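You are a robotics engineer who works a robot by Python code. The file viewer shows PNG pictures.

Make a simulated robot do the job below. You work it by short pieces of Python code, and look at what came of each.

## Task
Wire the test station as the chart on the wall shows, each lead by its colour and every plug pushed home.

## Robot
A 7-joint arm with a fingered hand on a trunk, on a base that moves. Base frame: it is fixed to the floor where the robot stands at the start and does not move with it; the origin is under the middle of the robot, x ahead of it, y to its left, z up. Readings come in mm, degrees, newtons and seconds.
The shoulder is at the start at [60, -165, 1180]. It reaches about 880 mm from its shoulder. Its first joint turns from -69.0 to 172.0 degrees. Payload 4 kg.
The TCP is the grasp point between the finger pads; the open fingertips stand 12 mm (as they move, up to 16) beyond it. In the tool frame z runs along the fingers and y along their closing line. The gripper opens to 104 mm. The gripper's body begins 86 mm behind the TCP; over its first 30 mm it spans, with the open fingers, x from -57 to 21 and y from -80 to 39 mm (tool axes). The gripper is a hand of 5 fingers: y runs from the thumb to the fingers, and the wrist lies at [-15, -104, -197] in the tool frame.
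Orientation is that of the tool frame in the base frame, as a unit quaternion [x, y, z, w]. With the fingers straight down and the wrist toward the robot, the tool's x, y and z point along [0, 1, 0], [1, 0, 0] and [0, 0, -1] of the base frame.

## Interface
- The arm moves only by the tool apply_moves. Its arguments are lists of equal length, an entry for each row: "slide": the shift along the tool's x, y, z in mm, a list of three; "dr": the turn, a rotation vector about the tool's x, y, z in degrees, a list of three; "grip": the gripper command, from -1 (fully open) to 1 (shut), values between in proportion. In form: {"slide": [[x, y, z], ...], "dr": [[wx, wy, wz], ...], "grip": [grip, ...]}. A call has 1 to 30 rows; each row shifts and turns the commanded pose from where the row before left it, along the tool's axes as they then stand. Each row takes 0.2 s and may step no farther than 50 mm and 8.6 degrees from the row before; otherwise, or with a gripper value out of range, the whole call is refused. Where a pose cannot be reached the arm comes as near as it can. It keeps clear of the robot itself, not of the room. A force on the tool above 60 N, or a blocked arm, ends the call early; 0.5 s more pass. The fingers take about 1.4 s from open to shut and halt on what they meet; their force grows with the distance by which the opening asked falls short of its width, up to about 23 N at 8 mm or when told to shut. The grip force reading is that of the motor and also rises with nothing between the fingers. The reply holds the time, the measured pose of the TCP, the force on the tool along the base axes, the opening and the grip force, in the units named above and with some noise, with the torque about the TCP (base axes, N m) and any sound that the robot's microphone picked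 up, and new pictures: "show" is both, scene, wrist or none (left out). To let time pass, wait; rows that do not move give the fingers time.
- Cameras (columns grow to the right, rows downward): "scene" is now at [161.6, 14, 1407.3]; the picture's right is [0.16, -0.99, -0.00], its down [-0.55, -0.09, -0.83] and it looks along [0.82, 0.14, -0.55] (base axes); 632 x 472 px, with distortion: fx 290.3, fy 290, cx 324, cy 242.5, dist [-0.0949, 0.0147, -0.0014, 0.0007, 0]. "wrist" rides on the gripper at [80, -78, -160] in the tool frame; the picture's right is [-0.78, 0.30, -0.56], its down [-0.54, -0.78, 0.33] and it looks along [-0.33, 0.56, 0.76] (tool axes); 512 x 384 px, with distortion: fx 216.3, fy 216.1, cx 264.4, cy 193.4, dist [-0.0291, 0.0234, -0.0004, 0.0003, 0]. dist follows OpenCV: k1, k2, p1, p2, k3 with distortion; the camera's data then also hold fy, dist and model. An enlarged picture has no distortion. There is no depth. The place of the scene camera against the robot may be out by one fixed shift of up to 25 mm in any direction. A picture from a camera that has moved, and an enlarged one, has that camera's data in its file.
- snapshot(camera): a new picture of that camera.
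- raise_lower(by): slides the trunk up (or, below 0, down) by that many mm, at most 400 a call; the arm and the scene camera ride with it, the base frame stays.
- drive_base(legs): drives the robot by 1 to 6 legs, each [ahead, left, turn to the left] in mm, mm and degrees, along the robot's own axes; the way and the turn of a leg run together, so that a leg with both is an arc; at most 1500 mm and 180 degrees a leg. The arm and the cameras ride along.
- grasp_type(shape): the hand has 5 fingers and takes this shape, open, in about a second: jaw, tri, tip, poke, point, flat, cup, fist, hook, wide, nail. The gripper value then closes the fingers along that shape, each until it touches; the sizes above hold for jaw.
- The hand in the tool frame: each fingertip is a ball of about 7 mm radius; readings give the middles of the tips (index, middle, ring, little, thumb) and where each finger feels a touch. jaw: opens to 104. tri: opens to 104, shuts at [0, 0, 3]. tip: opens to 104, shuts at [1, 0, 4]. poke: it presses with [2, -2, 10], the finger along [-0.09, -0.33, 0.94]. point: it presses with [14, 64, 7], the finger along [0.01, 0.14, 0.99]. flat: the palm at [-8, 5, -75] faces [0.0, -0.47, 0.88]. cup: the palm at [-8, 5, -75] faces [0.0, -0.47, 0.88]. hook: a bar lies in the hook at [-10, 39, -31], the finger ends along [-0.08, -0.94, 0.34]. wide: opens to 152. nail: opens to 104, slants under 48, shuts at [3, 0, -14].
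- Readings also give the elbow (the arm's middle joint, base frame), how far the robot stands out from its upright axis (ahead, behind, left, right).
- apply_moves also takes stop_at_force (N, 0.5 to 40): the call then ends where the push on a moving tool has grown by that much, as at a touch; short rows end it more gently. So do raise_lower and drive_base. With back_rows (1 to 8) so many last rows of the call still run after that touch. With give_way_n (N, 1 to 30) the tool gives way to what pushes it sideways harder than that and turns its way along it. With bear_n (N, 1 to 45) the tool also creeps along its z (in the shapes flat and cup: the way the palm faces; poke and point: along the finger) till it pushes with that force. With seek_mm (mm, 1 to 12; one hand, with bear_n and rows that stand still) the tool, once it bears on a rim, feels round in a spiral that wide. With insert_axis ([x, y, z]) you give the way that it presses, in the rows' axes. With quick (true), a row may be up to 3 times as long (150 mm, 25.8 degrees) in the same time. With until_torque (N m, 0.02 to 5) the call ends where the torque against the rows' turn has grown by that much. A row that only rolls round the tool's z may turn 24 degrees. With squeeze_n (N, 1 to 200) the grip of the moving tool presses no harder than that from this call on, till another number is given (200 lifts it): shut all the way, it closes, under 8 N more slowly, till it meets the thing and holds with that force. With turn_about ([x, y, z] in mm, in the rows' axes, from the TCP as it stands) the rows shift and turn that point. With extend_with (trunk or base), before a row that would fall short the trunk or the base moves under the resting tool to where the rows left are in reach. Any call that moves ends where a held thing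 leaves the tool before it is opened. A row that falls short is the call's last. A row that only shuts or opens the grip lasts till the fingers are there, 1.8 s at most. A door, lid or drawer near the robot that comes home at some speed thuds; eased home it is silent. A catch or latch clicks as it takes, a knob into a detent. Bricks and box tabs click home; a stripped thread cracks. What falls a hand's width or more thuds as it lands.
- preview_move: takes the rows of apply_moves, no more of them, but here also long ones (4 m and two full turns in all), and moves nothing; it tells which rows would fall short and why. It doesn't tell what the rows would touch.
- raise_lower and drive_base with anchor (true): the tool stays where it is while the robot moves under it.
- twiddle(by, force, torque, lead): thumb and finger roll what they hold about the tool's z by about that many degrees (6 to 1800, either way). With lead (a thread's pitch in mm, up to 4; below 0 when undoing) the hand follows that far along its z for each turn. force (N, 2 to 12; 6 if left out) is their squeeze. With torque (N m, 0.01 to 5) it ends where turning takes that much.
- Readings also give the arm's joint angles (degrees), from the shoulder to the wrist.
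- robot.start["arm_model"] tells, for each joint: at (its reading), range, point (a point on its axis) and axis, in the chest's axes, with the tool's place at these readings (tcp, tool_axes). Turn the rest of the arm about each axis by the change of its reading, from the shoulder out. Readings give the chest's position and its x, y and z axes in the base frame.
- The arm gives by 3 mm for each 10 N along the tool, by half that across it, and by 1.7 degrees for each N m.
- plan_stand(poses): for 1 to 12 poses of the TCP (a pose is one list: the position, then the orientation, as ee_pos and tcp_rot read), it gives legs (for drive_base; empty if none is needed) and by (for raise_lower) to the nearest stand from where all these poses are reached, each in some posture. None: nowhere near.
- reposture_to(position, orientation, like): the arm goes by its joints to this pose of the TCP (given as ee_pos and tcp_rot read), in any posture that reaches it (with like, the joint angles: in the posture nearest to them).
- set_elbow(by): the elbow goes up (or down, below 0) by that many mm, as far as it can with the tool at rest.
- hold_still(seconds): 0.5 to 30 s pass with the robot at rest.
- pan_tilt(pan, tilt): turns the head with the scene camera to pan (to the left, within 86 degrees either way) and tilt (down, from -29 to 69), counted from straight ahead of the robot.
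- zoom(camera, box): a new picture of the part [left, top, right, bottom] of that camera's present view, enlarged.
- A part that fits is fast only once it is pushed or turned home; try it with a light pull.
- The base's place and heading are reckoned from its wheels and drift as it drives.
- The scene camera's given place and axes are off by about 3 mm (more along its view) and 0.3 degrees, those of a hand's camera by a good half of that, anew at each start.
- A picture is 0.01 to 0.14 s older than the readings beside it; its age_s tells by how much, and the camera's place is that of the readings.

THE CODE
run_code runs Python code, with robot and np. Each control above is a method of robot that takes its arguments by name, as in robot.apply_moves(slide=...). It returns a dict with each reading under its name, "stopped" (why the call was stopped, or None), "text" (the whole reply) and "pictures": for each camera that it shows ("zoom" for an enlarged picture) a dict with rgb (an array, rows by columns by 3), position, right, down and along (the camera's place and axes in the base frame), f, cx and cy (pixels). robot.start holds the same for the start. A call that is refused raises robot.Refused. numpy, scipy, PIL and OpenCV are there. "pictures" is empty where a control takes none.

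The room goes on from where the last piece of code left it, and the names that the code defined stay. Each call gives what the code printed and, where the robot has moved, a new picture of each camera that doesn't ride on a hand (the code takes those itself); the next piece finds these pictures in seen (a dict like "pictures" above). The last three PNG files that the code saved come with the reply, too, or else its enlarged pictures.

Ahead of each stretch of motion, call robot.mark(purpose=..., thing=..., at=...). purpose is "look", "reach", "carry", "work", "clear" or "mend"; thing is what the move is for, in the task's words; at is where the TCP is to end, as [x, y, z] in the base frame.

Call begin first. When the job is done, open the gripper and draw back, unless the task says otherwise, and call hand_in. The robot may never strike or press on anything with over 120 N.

Request:
begin()

```text
The code runs in /workdir/runs/start0.
clock: 0.0
ee_pos: [492.4, -176.9, 1202.3]
tcp_rot: [0.707, 0.707, 0.0, -0.001]
ft_force: [0.3, 0.1, -0.2]
ft_torque: [0.01, 0.02, -0.03]
gripper_width: 103.4
finger_force: 0.1
shape: jaw
fingertips: [[6.5, 58.1, 2.9], [-11.5, 58.9, 3.8], [-27.8, 58.7, -0.5], [-42.9, 57.4, -19.3], [-0.2, -58.7, 2.5]]
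joint angles: [89.4, 49.1, -45.5, 114.1, -107.2, 111.7, -127.9]
elbow: [292.9, -413.2, 1192.0]
trunk travel left (down, up): [-675.0, 235.0]
robot x, y, heading: [1.6, -0.5, 0.0]
stands out: [568.0, 240.0, 240.0, 496.0]
chest position: [2.5, -3.7, 1180.9]
chest axes: [[1.0, 0.0, -0.0024], [0.0, 1.0, 0.0028], [0.0024, -0.0028, 1.0]]
head pan, tilt: [9.4, 33.4]
at 0 s; pictures: scene
```

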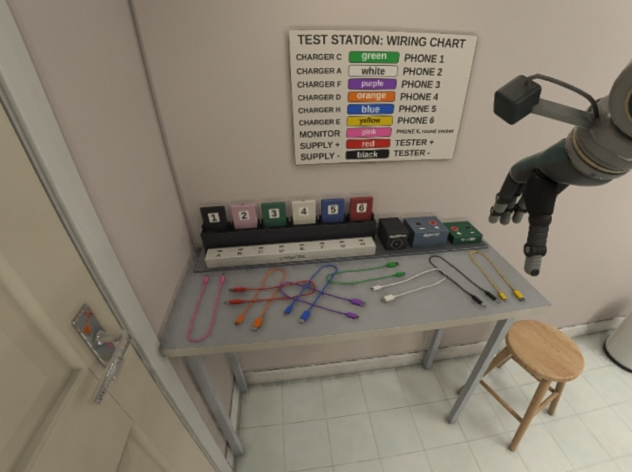

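```python
import pprint
s=robot.start
print({k:(v if k not in('pictures',) else list(v.keys())) for k,v in s.items()})
from PIL import Image
def save(p,name): Image.fromarray(np.asarray(p['rgb']).astype(np.uint8)).save(name)
r=robot.zoom(camera='scene',box=[280,20,490,175]); z=r['pictures']['zoom']; save(z,'a.png'); print({k:v for k,v in z.items() if k!='rgb'}, z['rgb'].shape)
r=robot.zoom(camera='scene',box=[180,180,390,290]); z=r['pictures']['zoom']; save(z,'b.png')
r=robot.zoom(camera='scene',box=[360,190,540,320]); z=r['pictures']['zoom']; save(z,'c.png')
```

```text
{'stopped': None, 'text': 'clock: 0.0\nee_pos: [492.4, -176.9, 1202.3]\ntcp_rot: [0.707, 0.707, 0.0, -0.001]\nft_force: [0.3, 0.1, -0.2]\nft_torque: [0.01, 0.02, -0.03]\ngripper_width: 103.4\nfinger_force: 0.1\nshape: jaw\nfingertips: [[6.5, 58.1, 2.9], [-11.5, 58.9, 3.8], [-27.8, 58.7, -0.5], [-42.9, 57.4, -19.3], [-0.2, -58.7, 2.5]]\njoint angles: [89.4, 49.1, -45.5, 114.1, -107.2, 111.7, -127.9]\nelbow: [292.9, -413.2, 1192.0]\ntrunk travel left (down, up): [-675.0, 235.0]\nrobot x, y, heading: [1.6, -0.5, 0.0]\nstands out: [568.0, 240.0, 240.0, 496.0]\nchest position: [2.5, -3.7, 1180.9]\nchest axes: [[1.0, 0.0, -0.0024], [0.0, 1.0, 0.0028], [0.0024, -0.0028, 1.0]]\nhead pan, tilt: [9.4, 33.4]', 'clock': 0.0, 'ee_pos': [492.4, -176.9, 1202.3], 'tcp_rot': [0.707, 0.707, 0.0, -0.001], 'ft_force': [0.3, 0.1, -0.2], 'ft_torque': [0.01, 0.02, -0.03], 'gripper_width': 103.4, 'finger_force': 0.1, 'shape': 'jaw', 'fingertips': [[6.5, 58.1, 2.9], [-11.5, 58.9, 3.8], [-27.8, 58.7, -0.5], [-42.9, 57.4, -19.3], [-0.2, -58.7, 2.5]], 'joint angles': [89.4, 49.1, -45.5, 114.1, -107.2, 111.7, -127.9], 'elbow': [292.9, -413.2, 1192.0], 'trunk travel left (down, up)': [-675.0, 235.0], 'robot x, y, heading': [1.6, -0.5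, 0.0], 'stands out': [568.0, 240.0, 240.0, 496.0], 'chest position': [2.5, -3.7, 1180.9], 'chest axes': [[1.0, 0.0, -0.0024], [0.0, 1.0, 0.0028], [0.0024, -0.0028, 1.0]], 'head pan, tilt': [9.4, 33.4], 'pictures': ['scene', 'wrist'], 'arm_model': {'at': [89.4, 49.13, -45.47, 114.06, -107.15, 111.72, -127.9], 'range': [[-66.0, 170.0], [-23.0, 147.0], [-147.0, 147.0], [2.0, 144.0], [-164.0, 164.0], [-115.0, 115.0], [-172.0, 172.0]], 'point': [[57.2, -91.7, 0.3], [57.2, -161.7, 0.5], [123.9, -238.8, 0.2], [290.6, -409.4, 13.3], [330.6, -344.0, 84.1], [380.8, -183.9, 222.6], [414.0, -184.1, 178.8]], 'axis': [[0.0, -1.0, 0.0028], [-0.0081, -0.0028, -1.0], [0.6543, -0.7562, -0.0032], [-0.5245, -0.4569, 0.7184], [0.2307, 0.736, 0.6364], [-0.6284, 0.6121, -0.4801], [0.6048, -0.0037, -0.7963]], 'slides': [False, False, False, False, False, False, False], 'tcp': [486.0, -169.8, 25.7], 'tool_axes': [[0.0, 1.0, -0.0046], [1.0, 0.0, 0.0038], [0.0038, -0.0046, -1.0]]}}
{'position': array([ 161.6,   14. , 1407.3]), 'right': array([ 0.1638, -0.9865, -0.0032]), 'down': array([-0.5451, -0.0878, -0.8338]), 'along': array([ 0.8222,  0.1383, -0.5521]), 'f': 786.9, 'cx': 134.4, 'cy': 656.6, 'age_s': 0.066} (472, 632, 3)
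at 0 s; pictures: a.png, b.png, c.png
```

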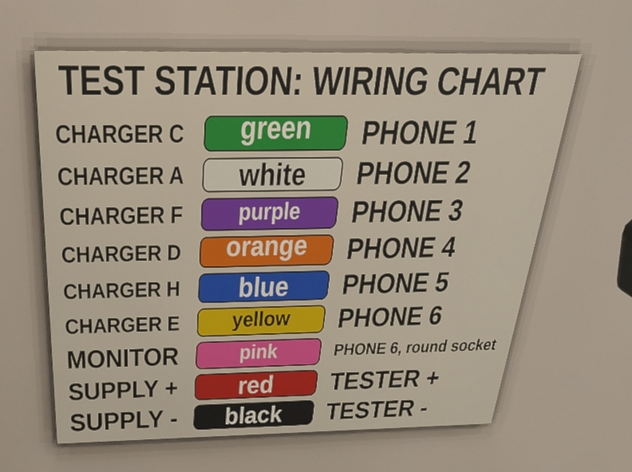

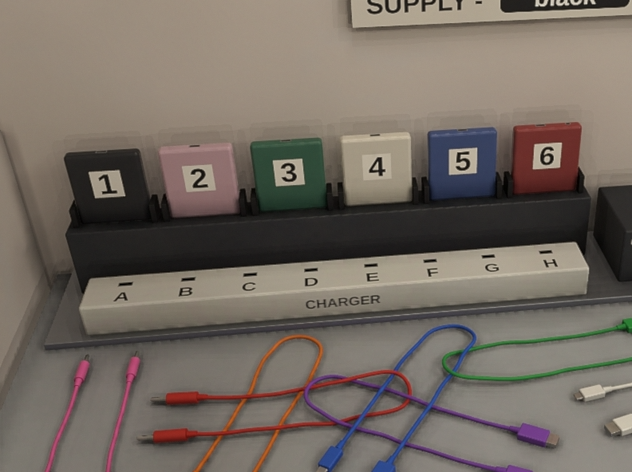

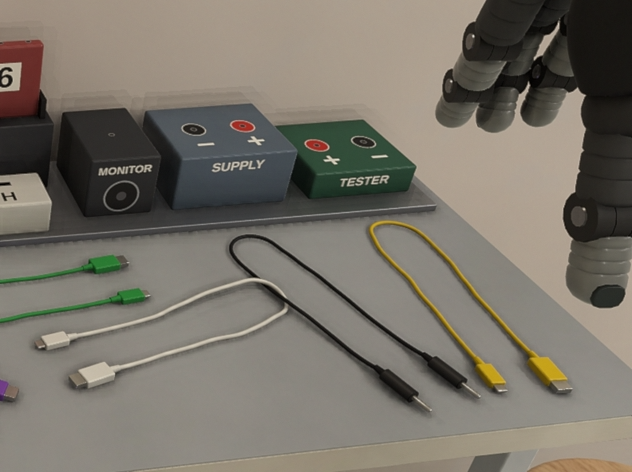

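```python
def Z(box,name,cam='scene'):
    r=robot.zoom(camera=cam,box=box); z=r['pictures']['zoom']; save(z,name); return z
z1=Z([180,260,290,345],'a.png')
z2=Z([270,250,380,335],'b.png')
z3=Z([355,245,465,325],'c.png')
```

```text
at 0 s; pictures: a.png, b.png, c.png
```

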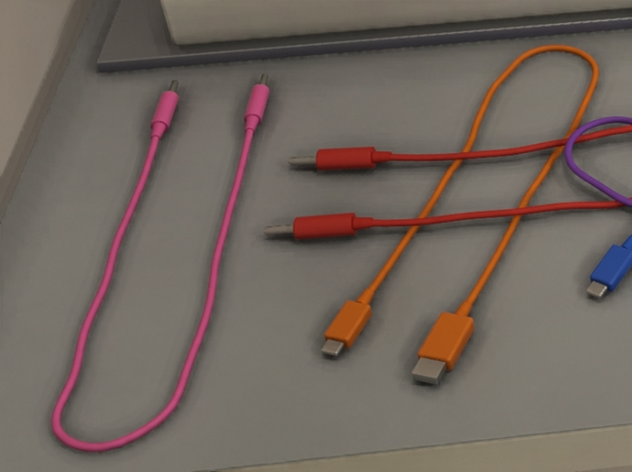

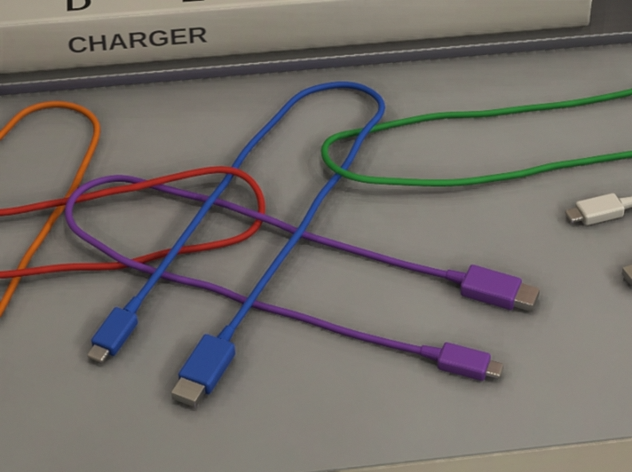

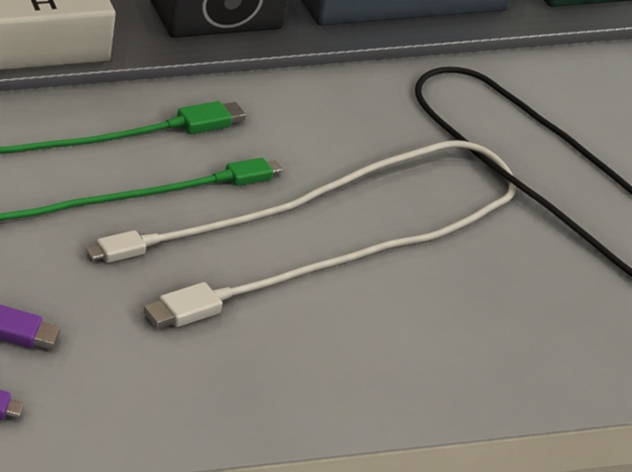

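```python
z4=Z([190,190,295,270],'a.png')
z5=Z([280,185,385,265],'b.png')
z6=Z([375,195,490,265],'c.png')
print({k:v for k,v in s['pictures']['scene'].items() if k!='rgb'})
print({k:v for k,v in s['pictures']['wrist'].items() if k!='rgb'})
```

```text
{'position': array([ 161.6,   14. , 1407.3]), 'right': array([ 0.1638, -0.9865, -0.0032]), 'down': array([-0.5451, -0.0878, -0.8338]), 'along': array([ 0.8222,  0.1383, -0.5521]), 'f': 290.3, 'cx': 324.0, 'cy': 242.5, 'fy': 290.0, 'dist': array([-0.0949,  0.0147, -0.0014,  0.0007,  0.    ]), 'model': 'radial', 'age_s': 0.066}
{'position': array([ 413.6,  -94.9, 1362. ]), 'right': array([ 0.2973, -0.7768,  0.5551]), 'down': array([-0.7772, -0.5346, -0.3318]), 'along': array([ 0.5545, -0.3328, -0.7627]), 'f': 216.3, 'cx': 264.4, 'cy': 193.4, 'fy': 216.1, 'dist': array([-0.0291,  0.0234, -0.0004,  0.0003,  0.    ]), 'model': 'radial', 'age_s': 0.066}
at 0 s; pictures: a.png, b.png, c.png
```

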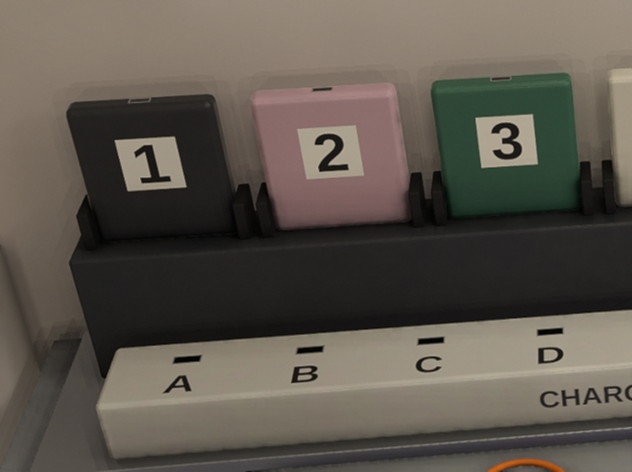

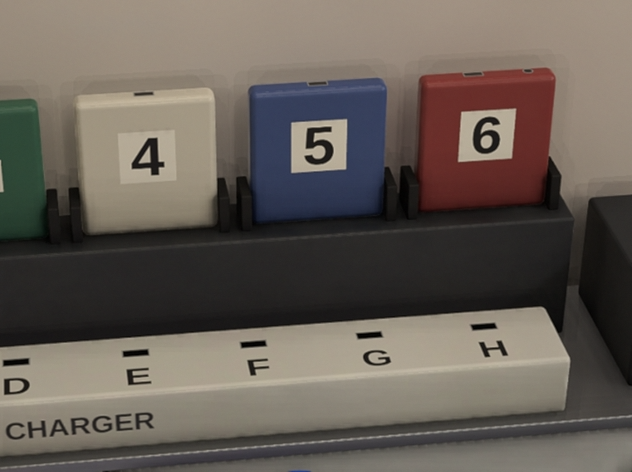

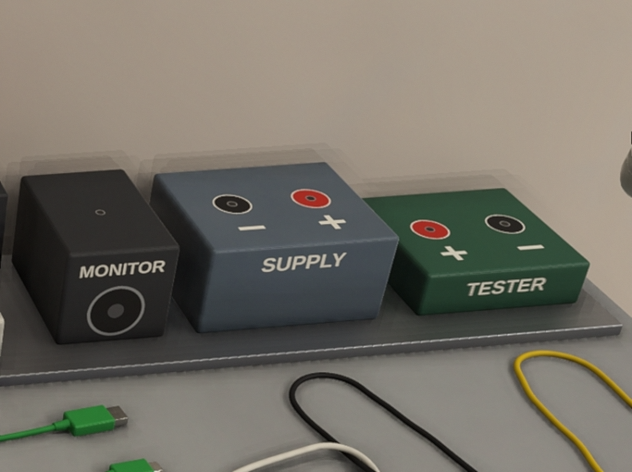

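```python
save(s['pictures']['wrist'],'a.png')
z7=Z([430,240,540,320],'b.png')
```

```text
at 0 s; pictures: a.png, b.png
```

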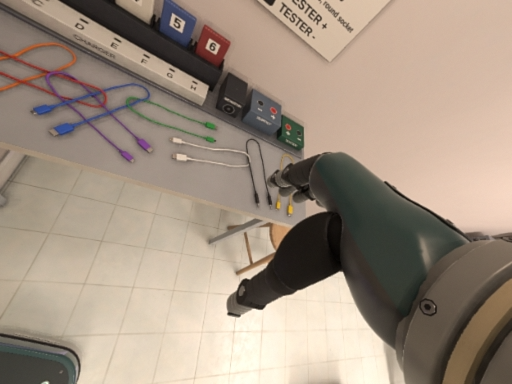

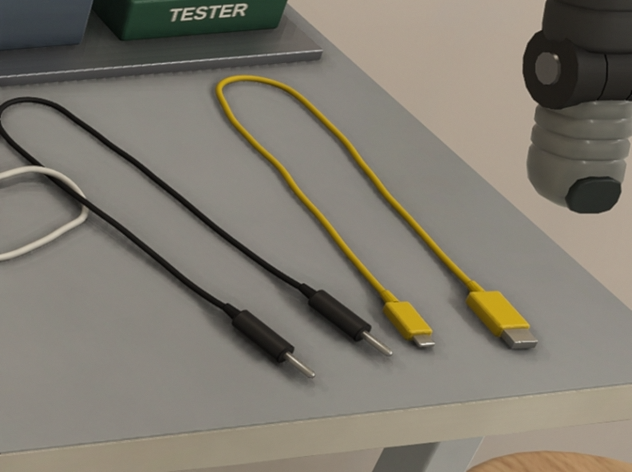

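```python
import cv2
from scipy.spatial.transform import Rotation as Rot
def ray(p,u,v):
    fx=p['f']; fy=p.get('fy',fx)
    if 'dist' in p and p['dist'] is not None:
        K=np.array([[fx,0,p['cx']],[0,fy,p['cy']],[0,0,1.]])
        x,y=cv2.undistortPoints(np.array([[[u,v]]],float),K,np.array(p['dist'],float)).ravel()
    else: x,y=(u-p['cx'])/fx,(v-p['cy'])/fy
    d=np.array(p['along'])+x*np.array(p['right'])+y*np.array(p['down'])
    return np.array(p['position'],float), d/np.linalg.norm(d)
def proj(p,X):
    X=np.atleast_2d(np.array(X,float))-np.array(p['position'])
    c=np.stack([X@p['right'],X@p['down'],X@p['along']],1)
    fx=p['f']; fy=p.get('fy',fx)
    K=np.array([[fx,0,p['cx']],[0,fy,p['cy']],[0,0,1.]])
    d=np.array(p['dist'],float) if 'dist' in p and p['dist'] is not None else np.zeros(5)
    return cv2.projectPoints(c,np.zeros(3),np.zeros(3),K,d)[0].reshape(-1,2)
def onz(p,u,v,z):
    o,d=ray(p,u,v); return o+d*(z-o[2])/d[2]
def tri(*obs):
    A=np.zeros((3,3));b=np.zeros(3);rs=[]
    for p,u,v in obs:
        o,d=ray(p,u,v); M=np.eye(3)-np.outer(d,d); A+=M; b+=M@o; rs.append((o,M))
    X=np.linalg.solve(A,b)
    return X,[round(float(np.linalg.norm(M@(X-o))),1) for o,M in rs]
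np.set_printoptions(precision=1,suppress=True,linewidth=160)
w1=Z([210,70,320,160],'a.png','wrist')
w2=Z([120,0,240,100],'b.png','wrist')
w3=Z([20,70,170,175],'c.png','wrist')
```

```text
at 0 s; pictures: a.png, b.png, c.png
```

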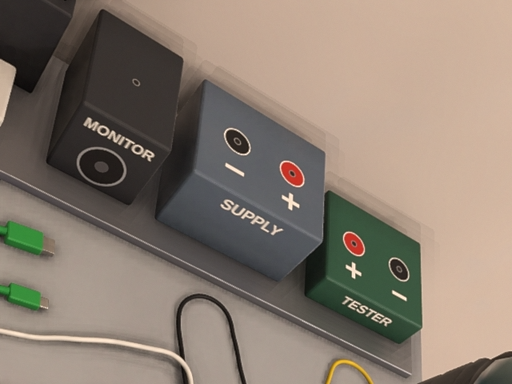

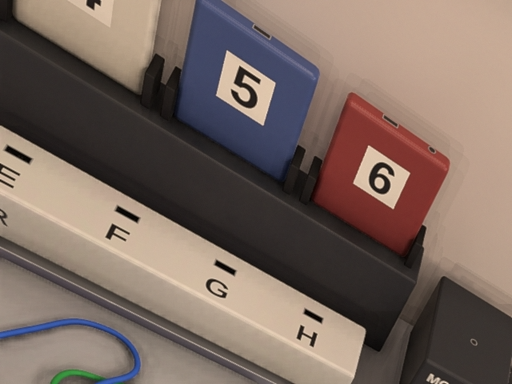

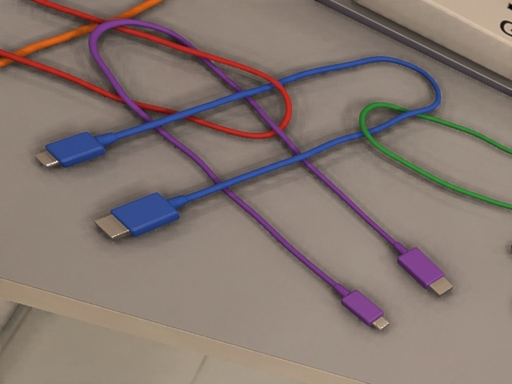

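```python
pts={
'mon':[(z6,100.5,212),(w1,136,82)],
'sup-':[(z6,232,204),(w1,237,141)],
'sup+':[(z6,310.5,198),(w1,292,174)],
'tes+':[(z6,429.5,229),(w1,354,244)],
'tes-':[(z6,505,223.5),(w1,398.5,269.5)],
'ph5':[(z5,317.5,84),(w2,262,32)],
'ph6':[(z5,473,74),(w2,391,120.5)],
'ph6r':[(z5,528,70.5),(w2,432,149.5)],
'E':[(z5,135.5,353.5),(w2,18,154)],
'F':[(z5,253.5,344),(w2,127.5,214)],
'G':[(z5,369.5,335),(w2,225.5,267.5)],
'H':[(z5,483.5,326.5),(w2,313.5,315.5)],
'blueA':[(z2,206,364),(w3,146,212)],
'blueC':[(z2,115,330),(w3,76,148)],
'purA':[(z2,490,285),(w3,421,265)],
'purC':[(z2,464,359),(w3,362,304)],
}
for k,o in pts.items(): print(k,*tri(*o))
```

```text
mon [959.5 -74.9 954.8] [5.0, 5.0]
sup- [ 977.7 -151.3  957.6] [4.7, 4.7]
sup+ [ 980.5 -195.2  964.4] [4.8, 4.8]
tes+ [ 989.6 -267.5  946. ] [4.1, 4.1]
tes- [ 989.6 -306.9  954.1] [3.4, 3.4]
ph5 [ 960.9  118.3 1026.6] [5.4, 5.4]
ph6 [ 980.6   39.1 1029.1] [5.5, 5.5]
ph6r [ 984.6   10.9 1031.3] [5.6, 5.6]
E [870.5 199.  910.8] [4.8, 4.8]
F [885.4 139.2 913.2] [5.0, 5.0]
G [900.2  80.1 915.5] [5.1, 5.1]
H [914.3  21.7 918.1] [5.0, 5.0]
blueA [627.9 137.5 873.5] [3.1, 3.1]
blueC [639.5 181.6 874.4] [3.6, 3.6]
purA [690.1  17.7 879.7] [3.1, 3.1]
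purC [644.2  26.2 879.6] [2.5, 2.5]
at 0 s; pictures: none, as the robot has not moved
```

```python
import time
h1=Z([470,180,580,285],'a.png')
h2=Z([470,60,632,290],'b.png')
h3=Z([215,140,335,330],'c.png','wrist')
R0=Rot.from_quat(s['tcp_rot']).as_matrix(); P0=np.array(s['ee_pos'])
tips=np.array(s['fingertips'])@R0.T+P0
print(tips); print(proj(h1,tips)); print(proj(h3,tips))
```

```text
[[ 550.5 -170.4 1199.3]
 [ 551.3 -188.4 1198.4]
 [ 551.1 -204.7 1202.7]
 [ 549.8 -219.8 1221.5]
 [ 433.7 -177.1 1199.9]]
[[156.6 213.4]
 [211.8 218.9]
 [269.1 212.1]
 [343.5 167.5]
 [334.6 439.5]]
[[251.9  84.2]
 [276.9 102.3]
 [304.3 116.1]
 [349.5 122. ]
 [180.6 326.8]]
at 0 s; pictures: a.png, b.png, c.png
```

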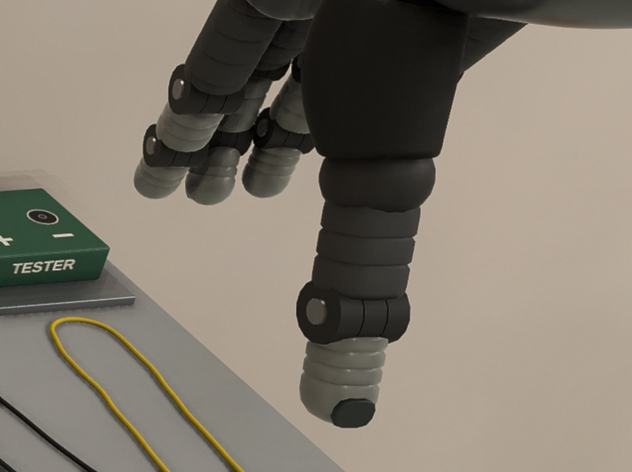

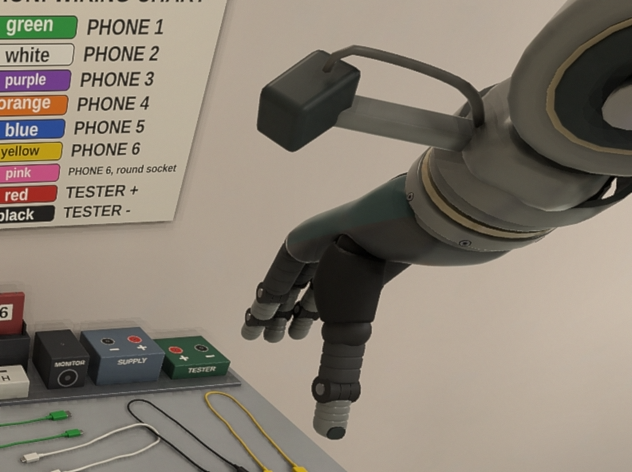

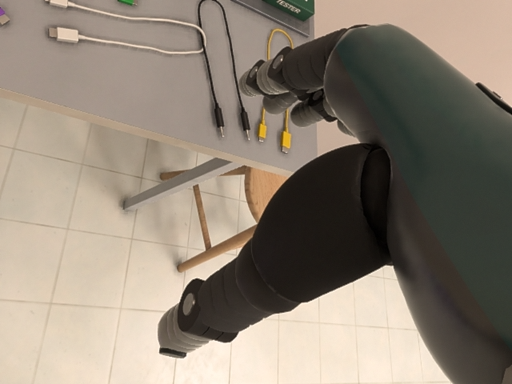

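```python
from scipy.optimize import least_squares
def shifted(p,d,rv=None):
    q=dict(p); q['position']=np.array(p['position'])+d
    if rv is not None:
        M=Rot.from_rotvec(np.radians(rv)).as_matrix()
        for k in('right','down','along'): q[k]=M@np.array(p[k])
    return q
obs_t=[(0,158,177),(1,211,183),(2,268,175),(4,339,392)]
def res(x):
    d=x[:3]; rv=x[3:6]; rw=x[6:9]; out=[]
    hh=shifted(h1,d,rv)
    for i,u,v in obs_t: out+=list((proj(hh,tips[i])[0]-[u,v])/3)
    for k,o in pts.items():
        o1,d1=ray(shifted(o[0][0],d,rv),*o[0][1:]); o2,d2=ray(shifted(o[1][0],np.zeros(3),rw),*o[1][1:])
        n=np.cross(d1,d2); n/=np.linalg.norm(n); out.append((o1-o2)@n/0.7)
    out+=list(rv/0.2)+list(rw/0.12)
    return out
f=least_squares(res,np.zeros(9)); print(np.round(f.x,2).tolist()); print(f.fun)
print('sd',np.sqrt(np.diag(np.linalg.inv(f.jac.T@f.jac))))
DS=f.x[:3]; RS=f.x[3:6]
P3={}
for k,o in pts.items():
    P3[k],e=tri((shifted(o[0][0],DS,RS),*o[0][1:]),(shifted(o[1][0],np.zeros(3),f.x[6:9]),*o[1][1:])); print(k,P3[k],e)
```

```text
[-7.27, 2.48, -7.93, 0.11, 0.11, -0.35, -0.08, -0.03, 0.07]
[ 0.   0.2  0.7 -0.1  0.6  0.1 -0.3 -0.  -0.2 -0.5  0.5  0.7 -0.3  0.1 -0.3 -0.1  0.5  0.7  0.6  0.3 -0.5  0.4 -0.7 -1.6  0.5  0.6 -1.7 -0.7 -0.3  0.6]
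sd [3.2 2.3 2.5 0.1 0.2 0.1 0.1 0.1 0.1]
mon [996.8 -77.6 923. ] [0.1, 0.1]
sup- [1029.8 -161.   917.1] [0.2, 0.2]
sup+ [1044.1 -211.1  917.4] [0.2, 0.2]
tes+ [1071.4 -296.4  886. ] [0.2, 0.2]
tes- [1082.7 -345.1  888. ] [0.1, 0.1]
ph5 [ 974.6  121.7 1012.6] [0.0, 0.0]
ph6 [ 999.8   41.1 1012.4] [0.1, 0.1]
ph6r [1006.5   12.1 1013.3] [0.0, 0.0]
E [883.8 205.8 892.2] [0.2, 0.2]
F [901.9 145.  892.3] [0.2, 0.2]
G [920.5  84.6 891.9] [0.2, 0.2]
H [939.5  24.3 891.2] [0.1, 0.1]
blueA [635.7 144.4 850.6] [0.2, 0.2]
blueC [646.9 189.3 853.1] [0.1, 0.1]
purA [704.5  20.9 850.8] [0.3, 0.3]
purC [655.7  29.8 851.8] [0.6, 0.6]
at 0 s; pictures: none, as the robot has not moved
```

```python
ang=np.radians(17.06); NV=np.array([np.cos(ang),np.sin(ang),0]); TV=np.array([-np.sin(ang),np.cos(ang),0]); UP=np.array([0,0,1.])
def st(X): X=np.array(X,float); return np.array([X@NV,X@TV,X[2]])
def ts(n,t,z): return n*NV+t*TV+z*UP
def S(p): return shifted(p,DS,RS)
def ortho(pics,nr,tr,z,sc=1.0,grid=50):
    # top-down: up = +n, right = -t
    H=int((nr[1]-nr[0])*sc); W=int((tr[1]-tr[0])*sc)
    nn=nr[1]-(np.arange(H)+.5)/sc; tt=tr[1]-(np.arange(W)+.5)/sc
    N,T=np.meshgrid(nn,tt,indexing='ij'); X=N[...,None]*NV+T[...,None]*TV+z*UP
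    out=np.zeros((H,W,3),np.uint8)
    for p in pics:
        Y=X.reshape(-1,3)-p['position']; c=np.stack([Y@p['right'],Y@p['down'],Y@p['along']],1)
        x=c[:,0]/c[:,2]; y=c[:,1]/c[:,2]
        if p.get('dist') is not None:
            k1,k2,p1,p2,k3=p['dist']; r2=x*x+y*y; g=1+k1*r2+k2*r2**2+k3*r2**3
            x,y=x*g+2*p1*x*y+p2*(r2+2*x*x), y*g+p1*(r2+2*y*y)+2*p2*x*y
        u=(x*p['f']+p['cx']).reshape(H,W).astype(np.float32); v=(y*p.get('fy',p['f'])+p['cy']).reshape(H,W).astype(np.float32)
        im=np.asarray(p['rgb']).astype(np.uint8); m=(u>1)&(v>1)&(u<im.shape[1]-2)&(v<im.shape[0]-2)&(c[:,2].reshape(H,W)>0)
        w=cv2.remap(im,u,v,cv2.INTER_CUBIC); out[m]=w[m]
    if grid:
        for n in np.arange(np.ceil(nr[0]/grid)*grid,nr[1],grid):
            y=int((nr[1]-n)*sc); cv2.line(out,(0,y),(8,y),(255,255,0),1); cv2.putText(out,str(int(n)),(9,y+4),0,0.38,(255,255,0),1)
            for t in np.arange(np.ceil(tr[0]/grid)*grid,tr[1],grid):
                x=int((tr[1]-t)*sc); cv2.drawMarker(out,(x,y),(0,255,255),cv2.MARKER_CROSS,5,1)
        for t in np.arange(np.ceil(tr[0]/grid)*grid,tr[1],grid):
            x=int((tr[1]-t)*sc); cv2.putText(out,str(int(t)),(x-14,H-4),0,0.38,(255,255,0),1)
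    return out
o=ortho([S(s['pictures']['scene'])]+[S(z) for z in (z4,z5,z6,z1,z2,z3,z7)],(560,1060),(-800,320),851,1.3)
Image.fromarray(o).save('a.png')
for k in P3: print(k,st(P3[k]))
```

```text
mon [ 930.2 -366.6  923. ]
sup- [ 937.3 -456.   917.1]
sup+ [ 936.2 -508.1  917.4]
tes+ [ 937.3 -597.7  886. ]
tes- [ 933.8 -647.5  888. ]
ph5 [ 967.4 -169.6 1012.6]
ph6 [ 967.8 -254.  1012.4]
ph6r [ 965.8 -283.7 1013.3]
E [905.3 -62.6 892.2]
F [ 904.7 -125.9  892.3]
G [ 904.8 -189.2  891.9]
H [ 905.3 -252.4  891.2]
blueA [650.1 -48.5 850.6]
blueC [674.   -8.8 853.1]
purA [ 679.6 -186.7  850.8]
purC [ 635.6 -163.9  851.8]
at 0 s; pictures: a.png
```

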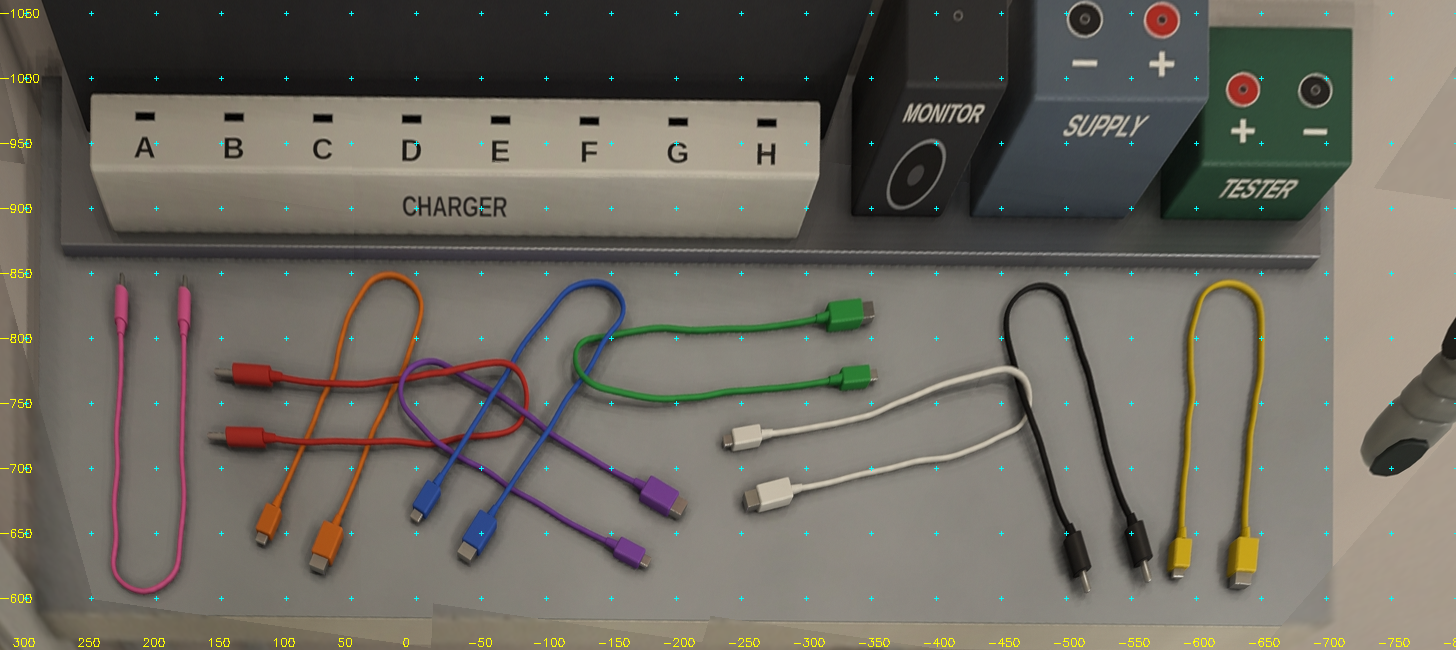

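```python
def Zs(box,name,cam='scene',up=1.5):
    r=robot.zoom(camera=cam,box=box); z=r['pictures']['zoom']
    im=cv2.resize(np.asarray(z['rgb']).astype(np.uint8),None,fx=up,fy=up,interpolation=cv2.INTER_CUBIC); Image.fromarray(im).save(name); return z
_=Zs([270,268,330,313],'a.png',up=1)
_=Zs([310,255,360,293],'b.png',up=1)
_=Zs([418,252,468,290],'c.png',up=1)
```

```text
at 0 s; pictures: a.png, b.png, c.png
```

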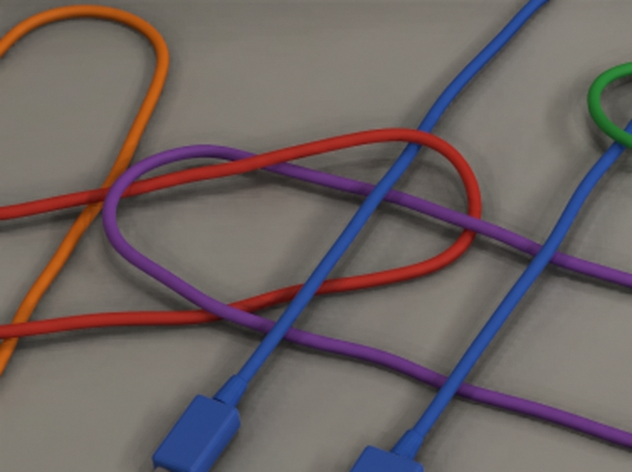

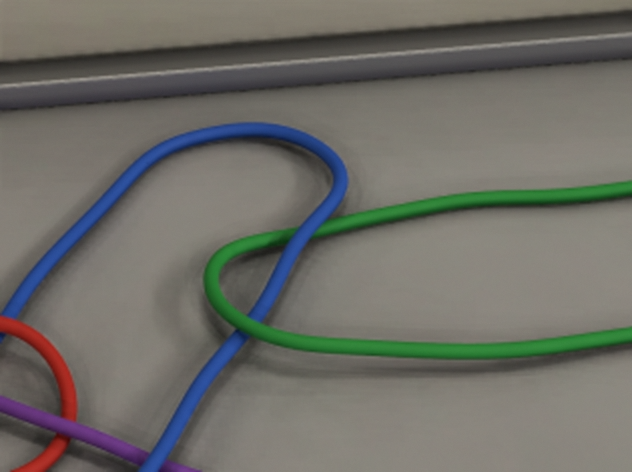

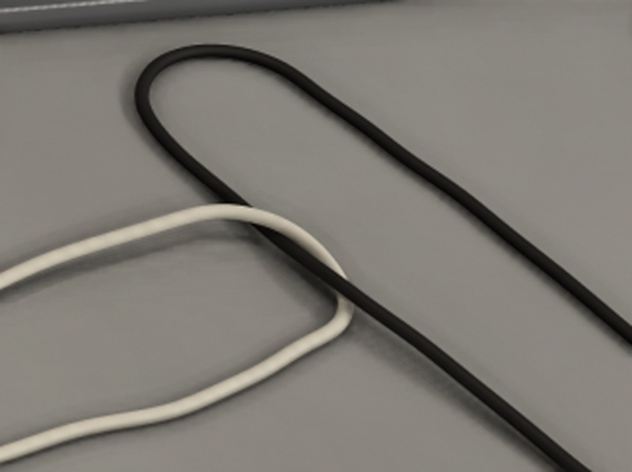

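```python
_=Zs([35,60,115,120],'a.png','wrist',up=1.3)
_=Zs([225,130,275,168],'b.png','wrist',up=1.3)
sc=S(s['pictures']['scene'])
for nm,u,v,z in [('table FL',161,349,847),('table FR',551,304,847),('table BR',487,245,847),('table BL',197,255,847),('leg FL',240,452,0),('leg FR',451,421,0),('leg BL',243,391,0),('leg BR',427,366,0),('wall floor',330,378,0),('wall floor',600,330,0),('left wall floor',232,440,0),('left wall floor',226,470,0),('stool',545,350,450),('handle',100,400,1000),('handle',127,338,1000)]:
    print(nm,st(onz(sc,u,v,z)))
Image.fromarray(cv2.resize(np.asarray(sc['rgb']).astype(np.uint8),None,fx=2,fy=2,interpolation=cv2.INTER_CUBIC)).save('c.png')
```

```text
table FL [593.6 288.4 847. ]
table FR [ 584.9 -709.1  847. ]
table BR [ 876.4 -699.5  847. ]
table BL [963.2 283.1 847. ]
leg FL [675.7 270.2   0. ]
leg FR [ 665.7 -688.7    0. ]
leg BL [961.3 275.9   0. ]
leg BR [ 962.9 -696.2    0. ]
wall floor [ 976.3 -168.6    0. ]
wall floor [  982.3 -1904.5     0. ]
left wall floor [729.7 309.2   0. ]
left wall floor [610.7 323.8   0. ]
stool [ 678.4 -977.4  450. ]
handle [ 387.5  266.1 1000. ]
handle [ 500.6  269.  1000. ]
at 0 s; pictures: a.png, b.png, c.png
```

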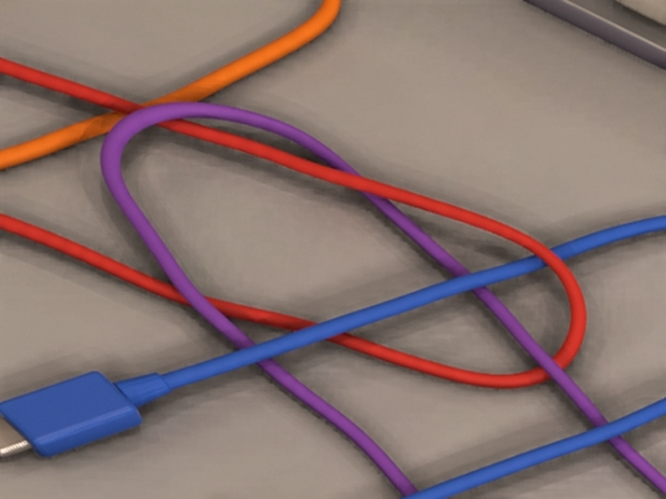

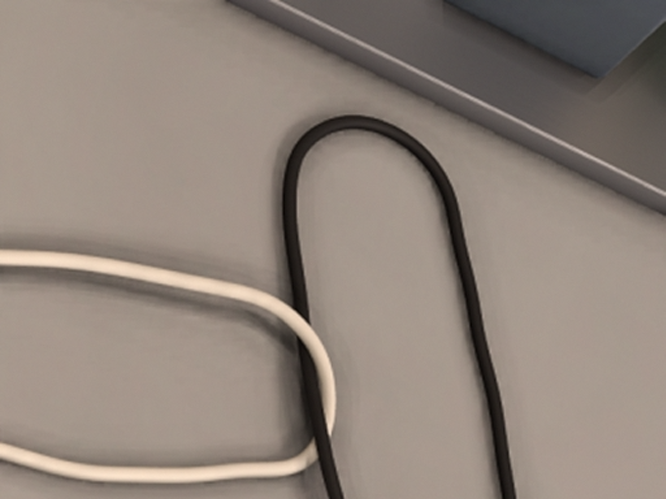

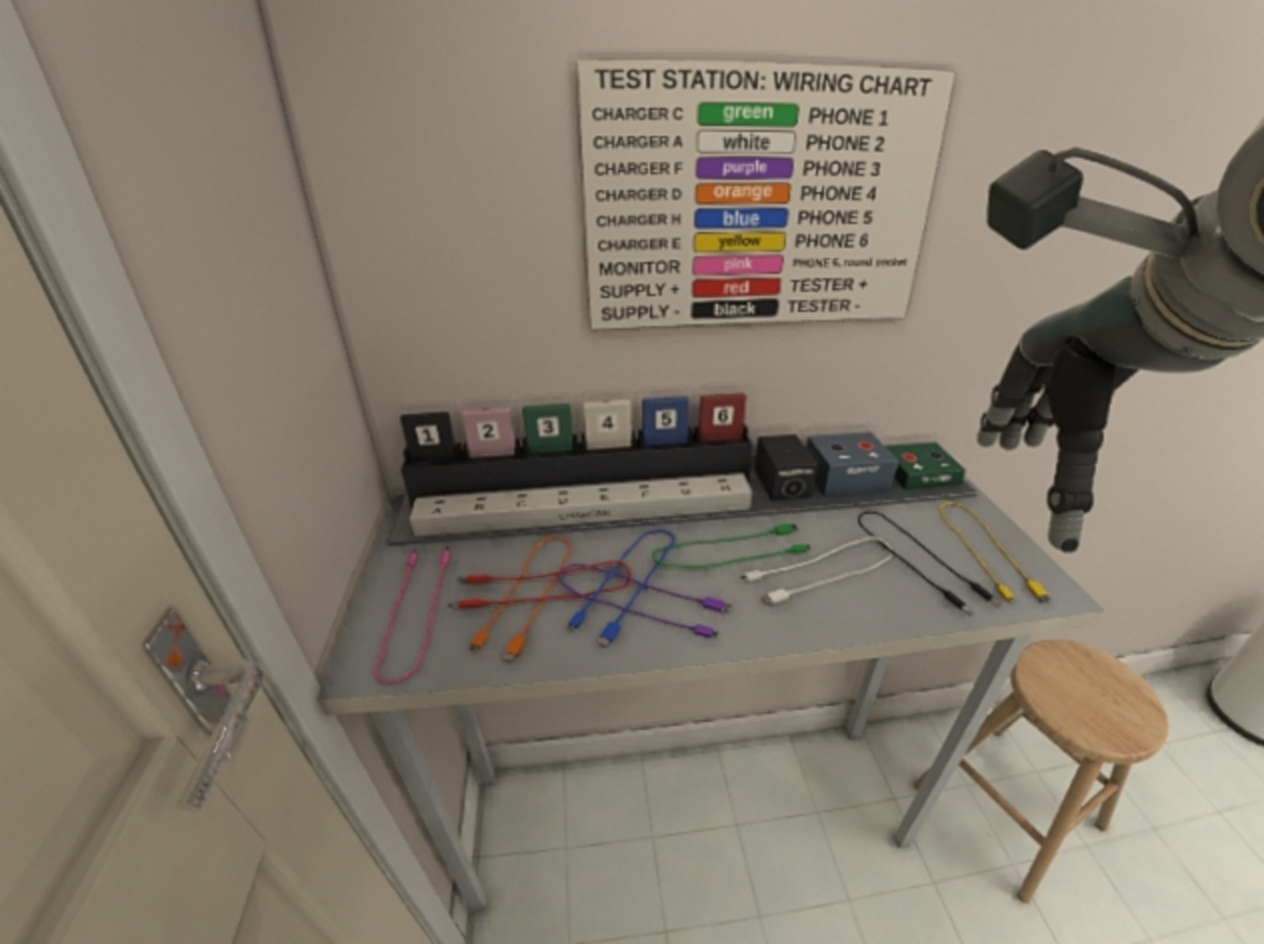

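```python
robot.mark(purpose='reach',thing='first lead plug',at=[492,-177,1202])
r=robot.grasp_type(shape='nail'); print(r['text'])
last=r
h4=Zs([455,110,632,290],'a.png',up=1.3)
h5=Zs([215,130,400,330],'b.png','wrist',up=1.3)
```

```text
clock: 0.9
ee_pos: [492.4, -176.8, 1202.0]
tcp_rot: [0.707, 0.707, 0.0, -0.001]
ft_force: [-0.3, 1.0, 0.9]
ft_torque: [0.0, 0.01, -0.03]
gripper_width: 103.2
finger_force: 0.0
shape: nail
fingertips: [[1.3, 57.8, 3.2], [-8.7, -4.2, -41.8], [-24.5, -8.1, -50.3], [-37.1, -9.5, -56.2], [-0.2, -58.7, 2.5]]
joint angles: [89.4, 49.1, -45.5, 114.0, -107.1, 111.7, -127.9]
elbow: [295.3, -414.4, 1192.4]
trunk travel left (down, up): [-675.0, 235.0]
robot x, y, heading: [1.6, -0.5, 0.0]
stands out: [559.0, 240.0, 240.0, 496.0]
chest position: [2.4, -3.7, 1180.9]
chest axes: [[1.0, 0.0, -0.0023], [0.0, 1.0, 0.0028], [0.0023, -0.0028, 1.0]]
head pan, tilt: [9.4, 33.4]
at 1 s; pictures: scene, a.png, b.png
```

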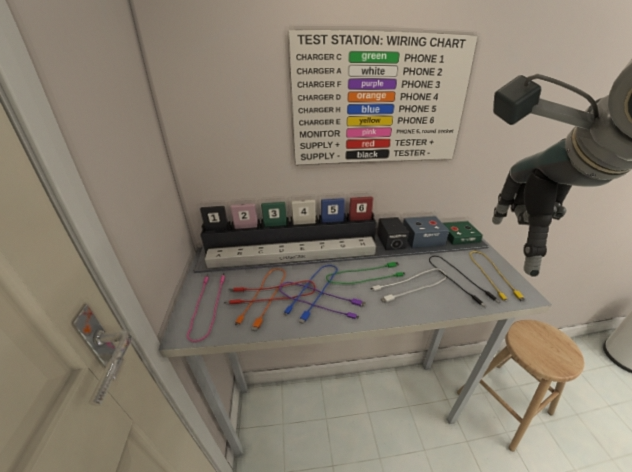

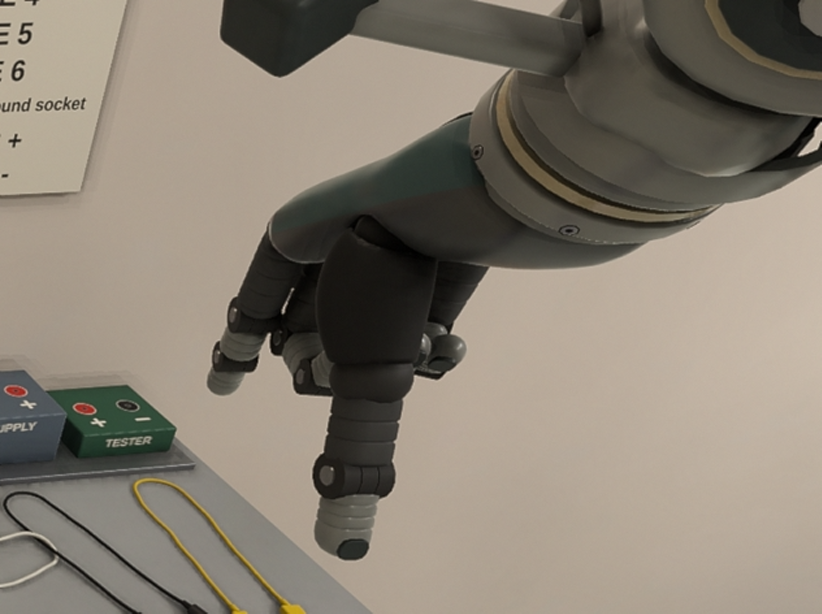

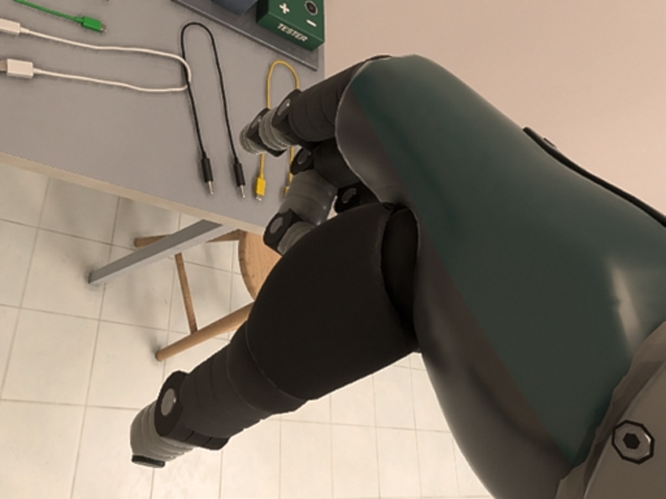

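```python
def pose(r): return np.array(r['ee_pos'],float), Rot.from_quat(r['tcp_rot']).as_matrix()
P0,R0=pose(last)
h6=Z([485,180,575,248],'a.png')
h7=Z([262,155,332,210],'b.png','wrist')
def drawtool(p,P,R,name,ptsT,up=1.5):
    im=cv2.resize(np.asarray(p['rgb']).astype(np.uint8),None,fx=up,fy=up,interpolation=cv2.INTER_CUBIC)
    for q in ptsT:
        u,v=(proj(p,P+R@np.array(q,float))[0]+.5)*up-.5
        cv2.drawMarker(im,(int(round(u)),int(round(v))),(255,255,0),cv2.MARKER_CROSS,7,1)
    Image.fromarray(im).save(name)
drawtool(S(h6),P0,R0,'a.png',last['fingertips']); drawtool(h7,P0,R0,'b.png',last['fingertips'])
```

```text
at 1 s; pictures: a.png, b.png
```

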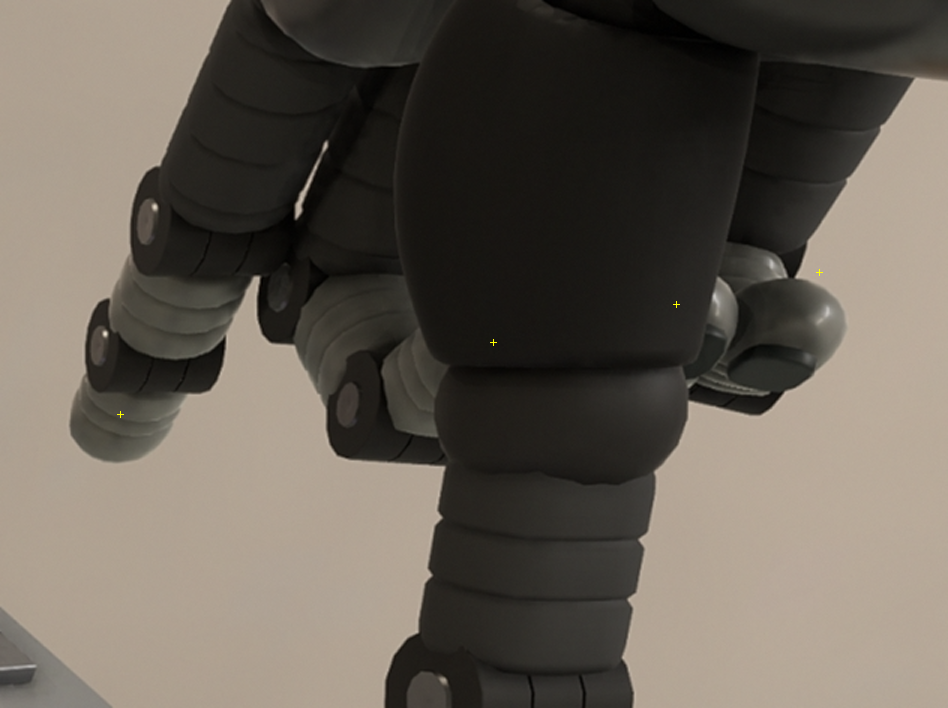

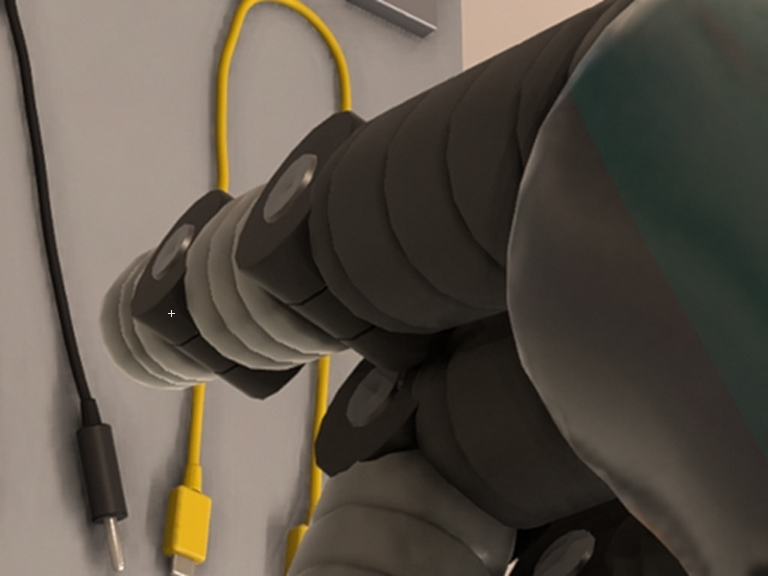

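```python
r=robot.snapshot(camera='wrist'); print(r['text'])
def tt(*o):
    X,e=tri(*o); return R0.T@(X-P0),e
print('idx PIP',tt((S(h6),148/1.5,221/1.5),(h7,290/1.5,187/1.5)))
print('idx DIP',tt((S(h6),100/1.5,345/1.5),(h7,173/1.5,251/1.5)))
print('mid PIP',tt((S(h6),280/1.5,285/1.5),(h7,372/1.5,395/1.5)))
print('mid DIP',tt((S(h6),348/1.5,402/1.5),(h5,278/1.3,228/1.3)))
print('th IP',tt((S(h4),328/1.3,475/1.3),(h5,168/1.3,399/1.3)))
print('th nail',tt((S(h4),352/1.3,548/1.3),(h5,148/1.3,461/1.3)))
h8=Z([262,175,332,228],'a.png','wrist')
h9=Zs([480,60,632,200],'b.png',up=1.3)
```

```text
taken
idx PIP (array([ 13.8,  44.2, -35. ]), [0.0, 0.0])
idx DIP (array([ 10.4,  52. , -11.1]), [0.0, 0.0])
mid PIP (array([ -2.4,  35.4, -30.2]), [0.1, 0.1])
mid DIP (array([ -1.8,   6.3, -27. ]), [0.7, 0.7])
th IP (array([ 10.7, -53.9, -18.8]), [0.3, 0.3])
th nail (array([  0.4, -67.6,   1.7]), [0.3, 0.3])
at 1 s; pictures: a.png, b.png
```

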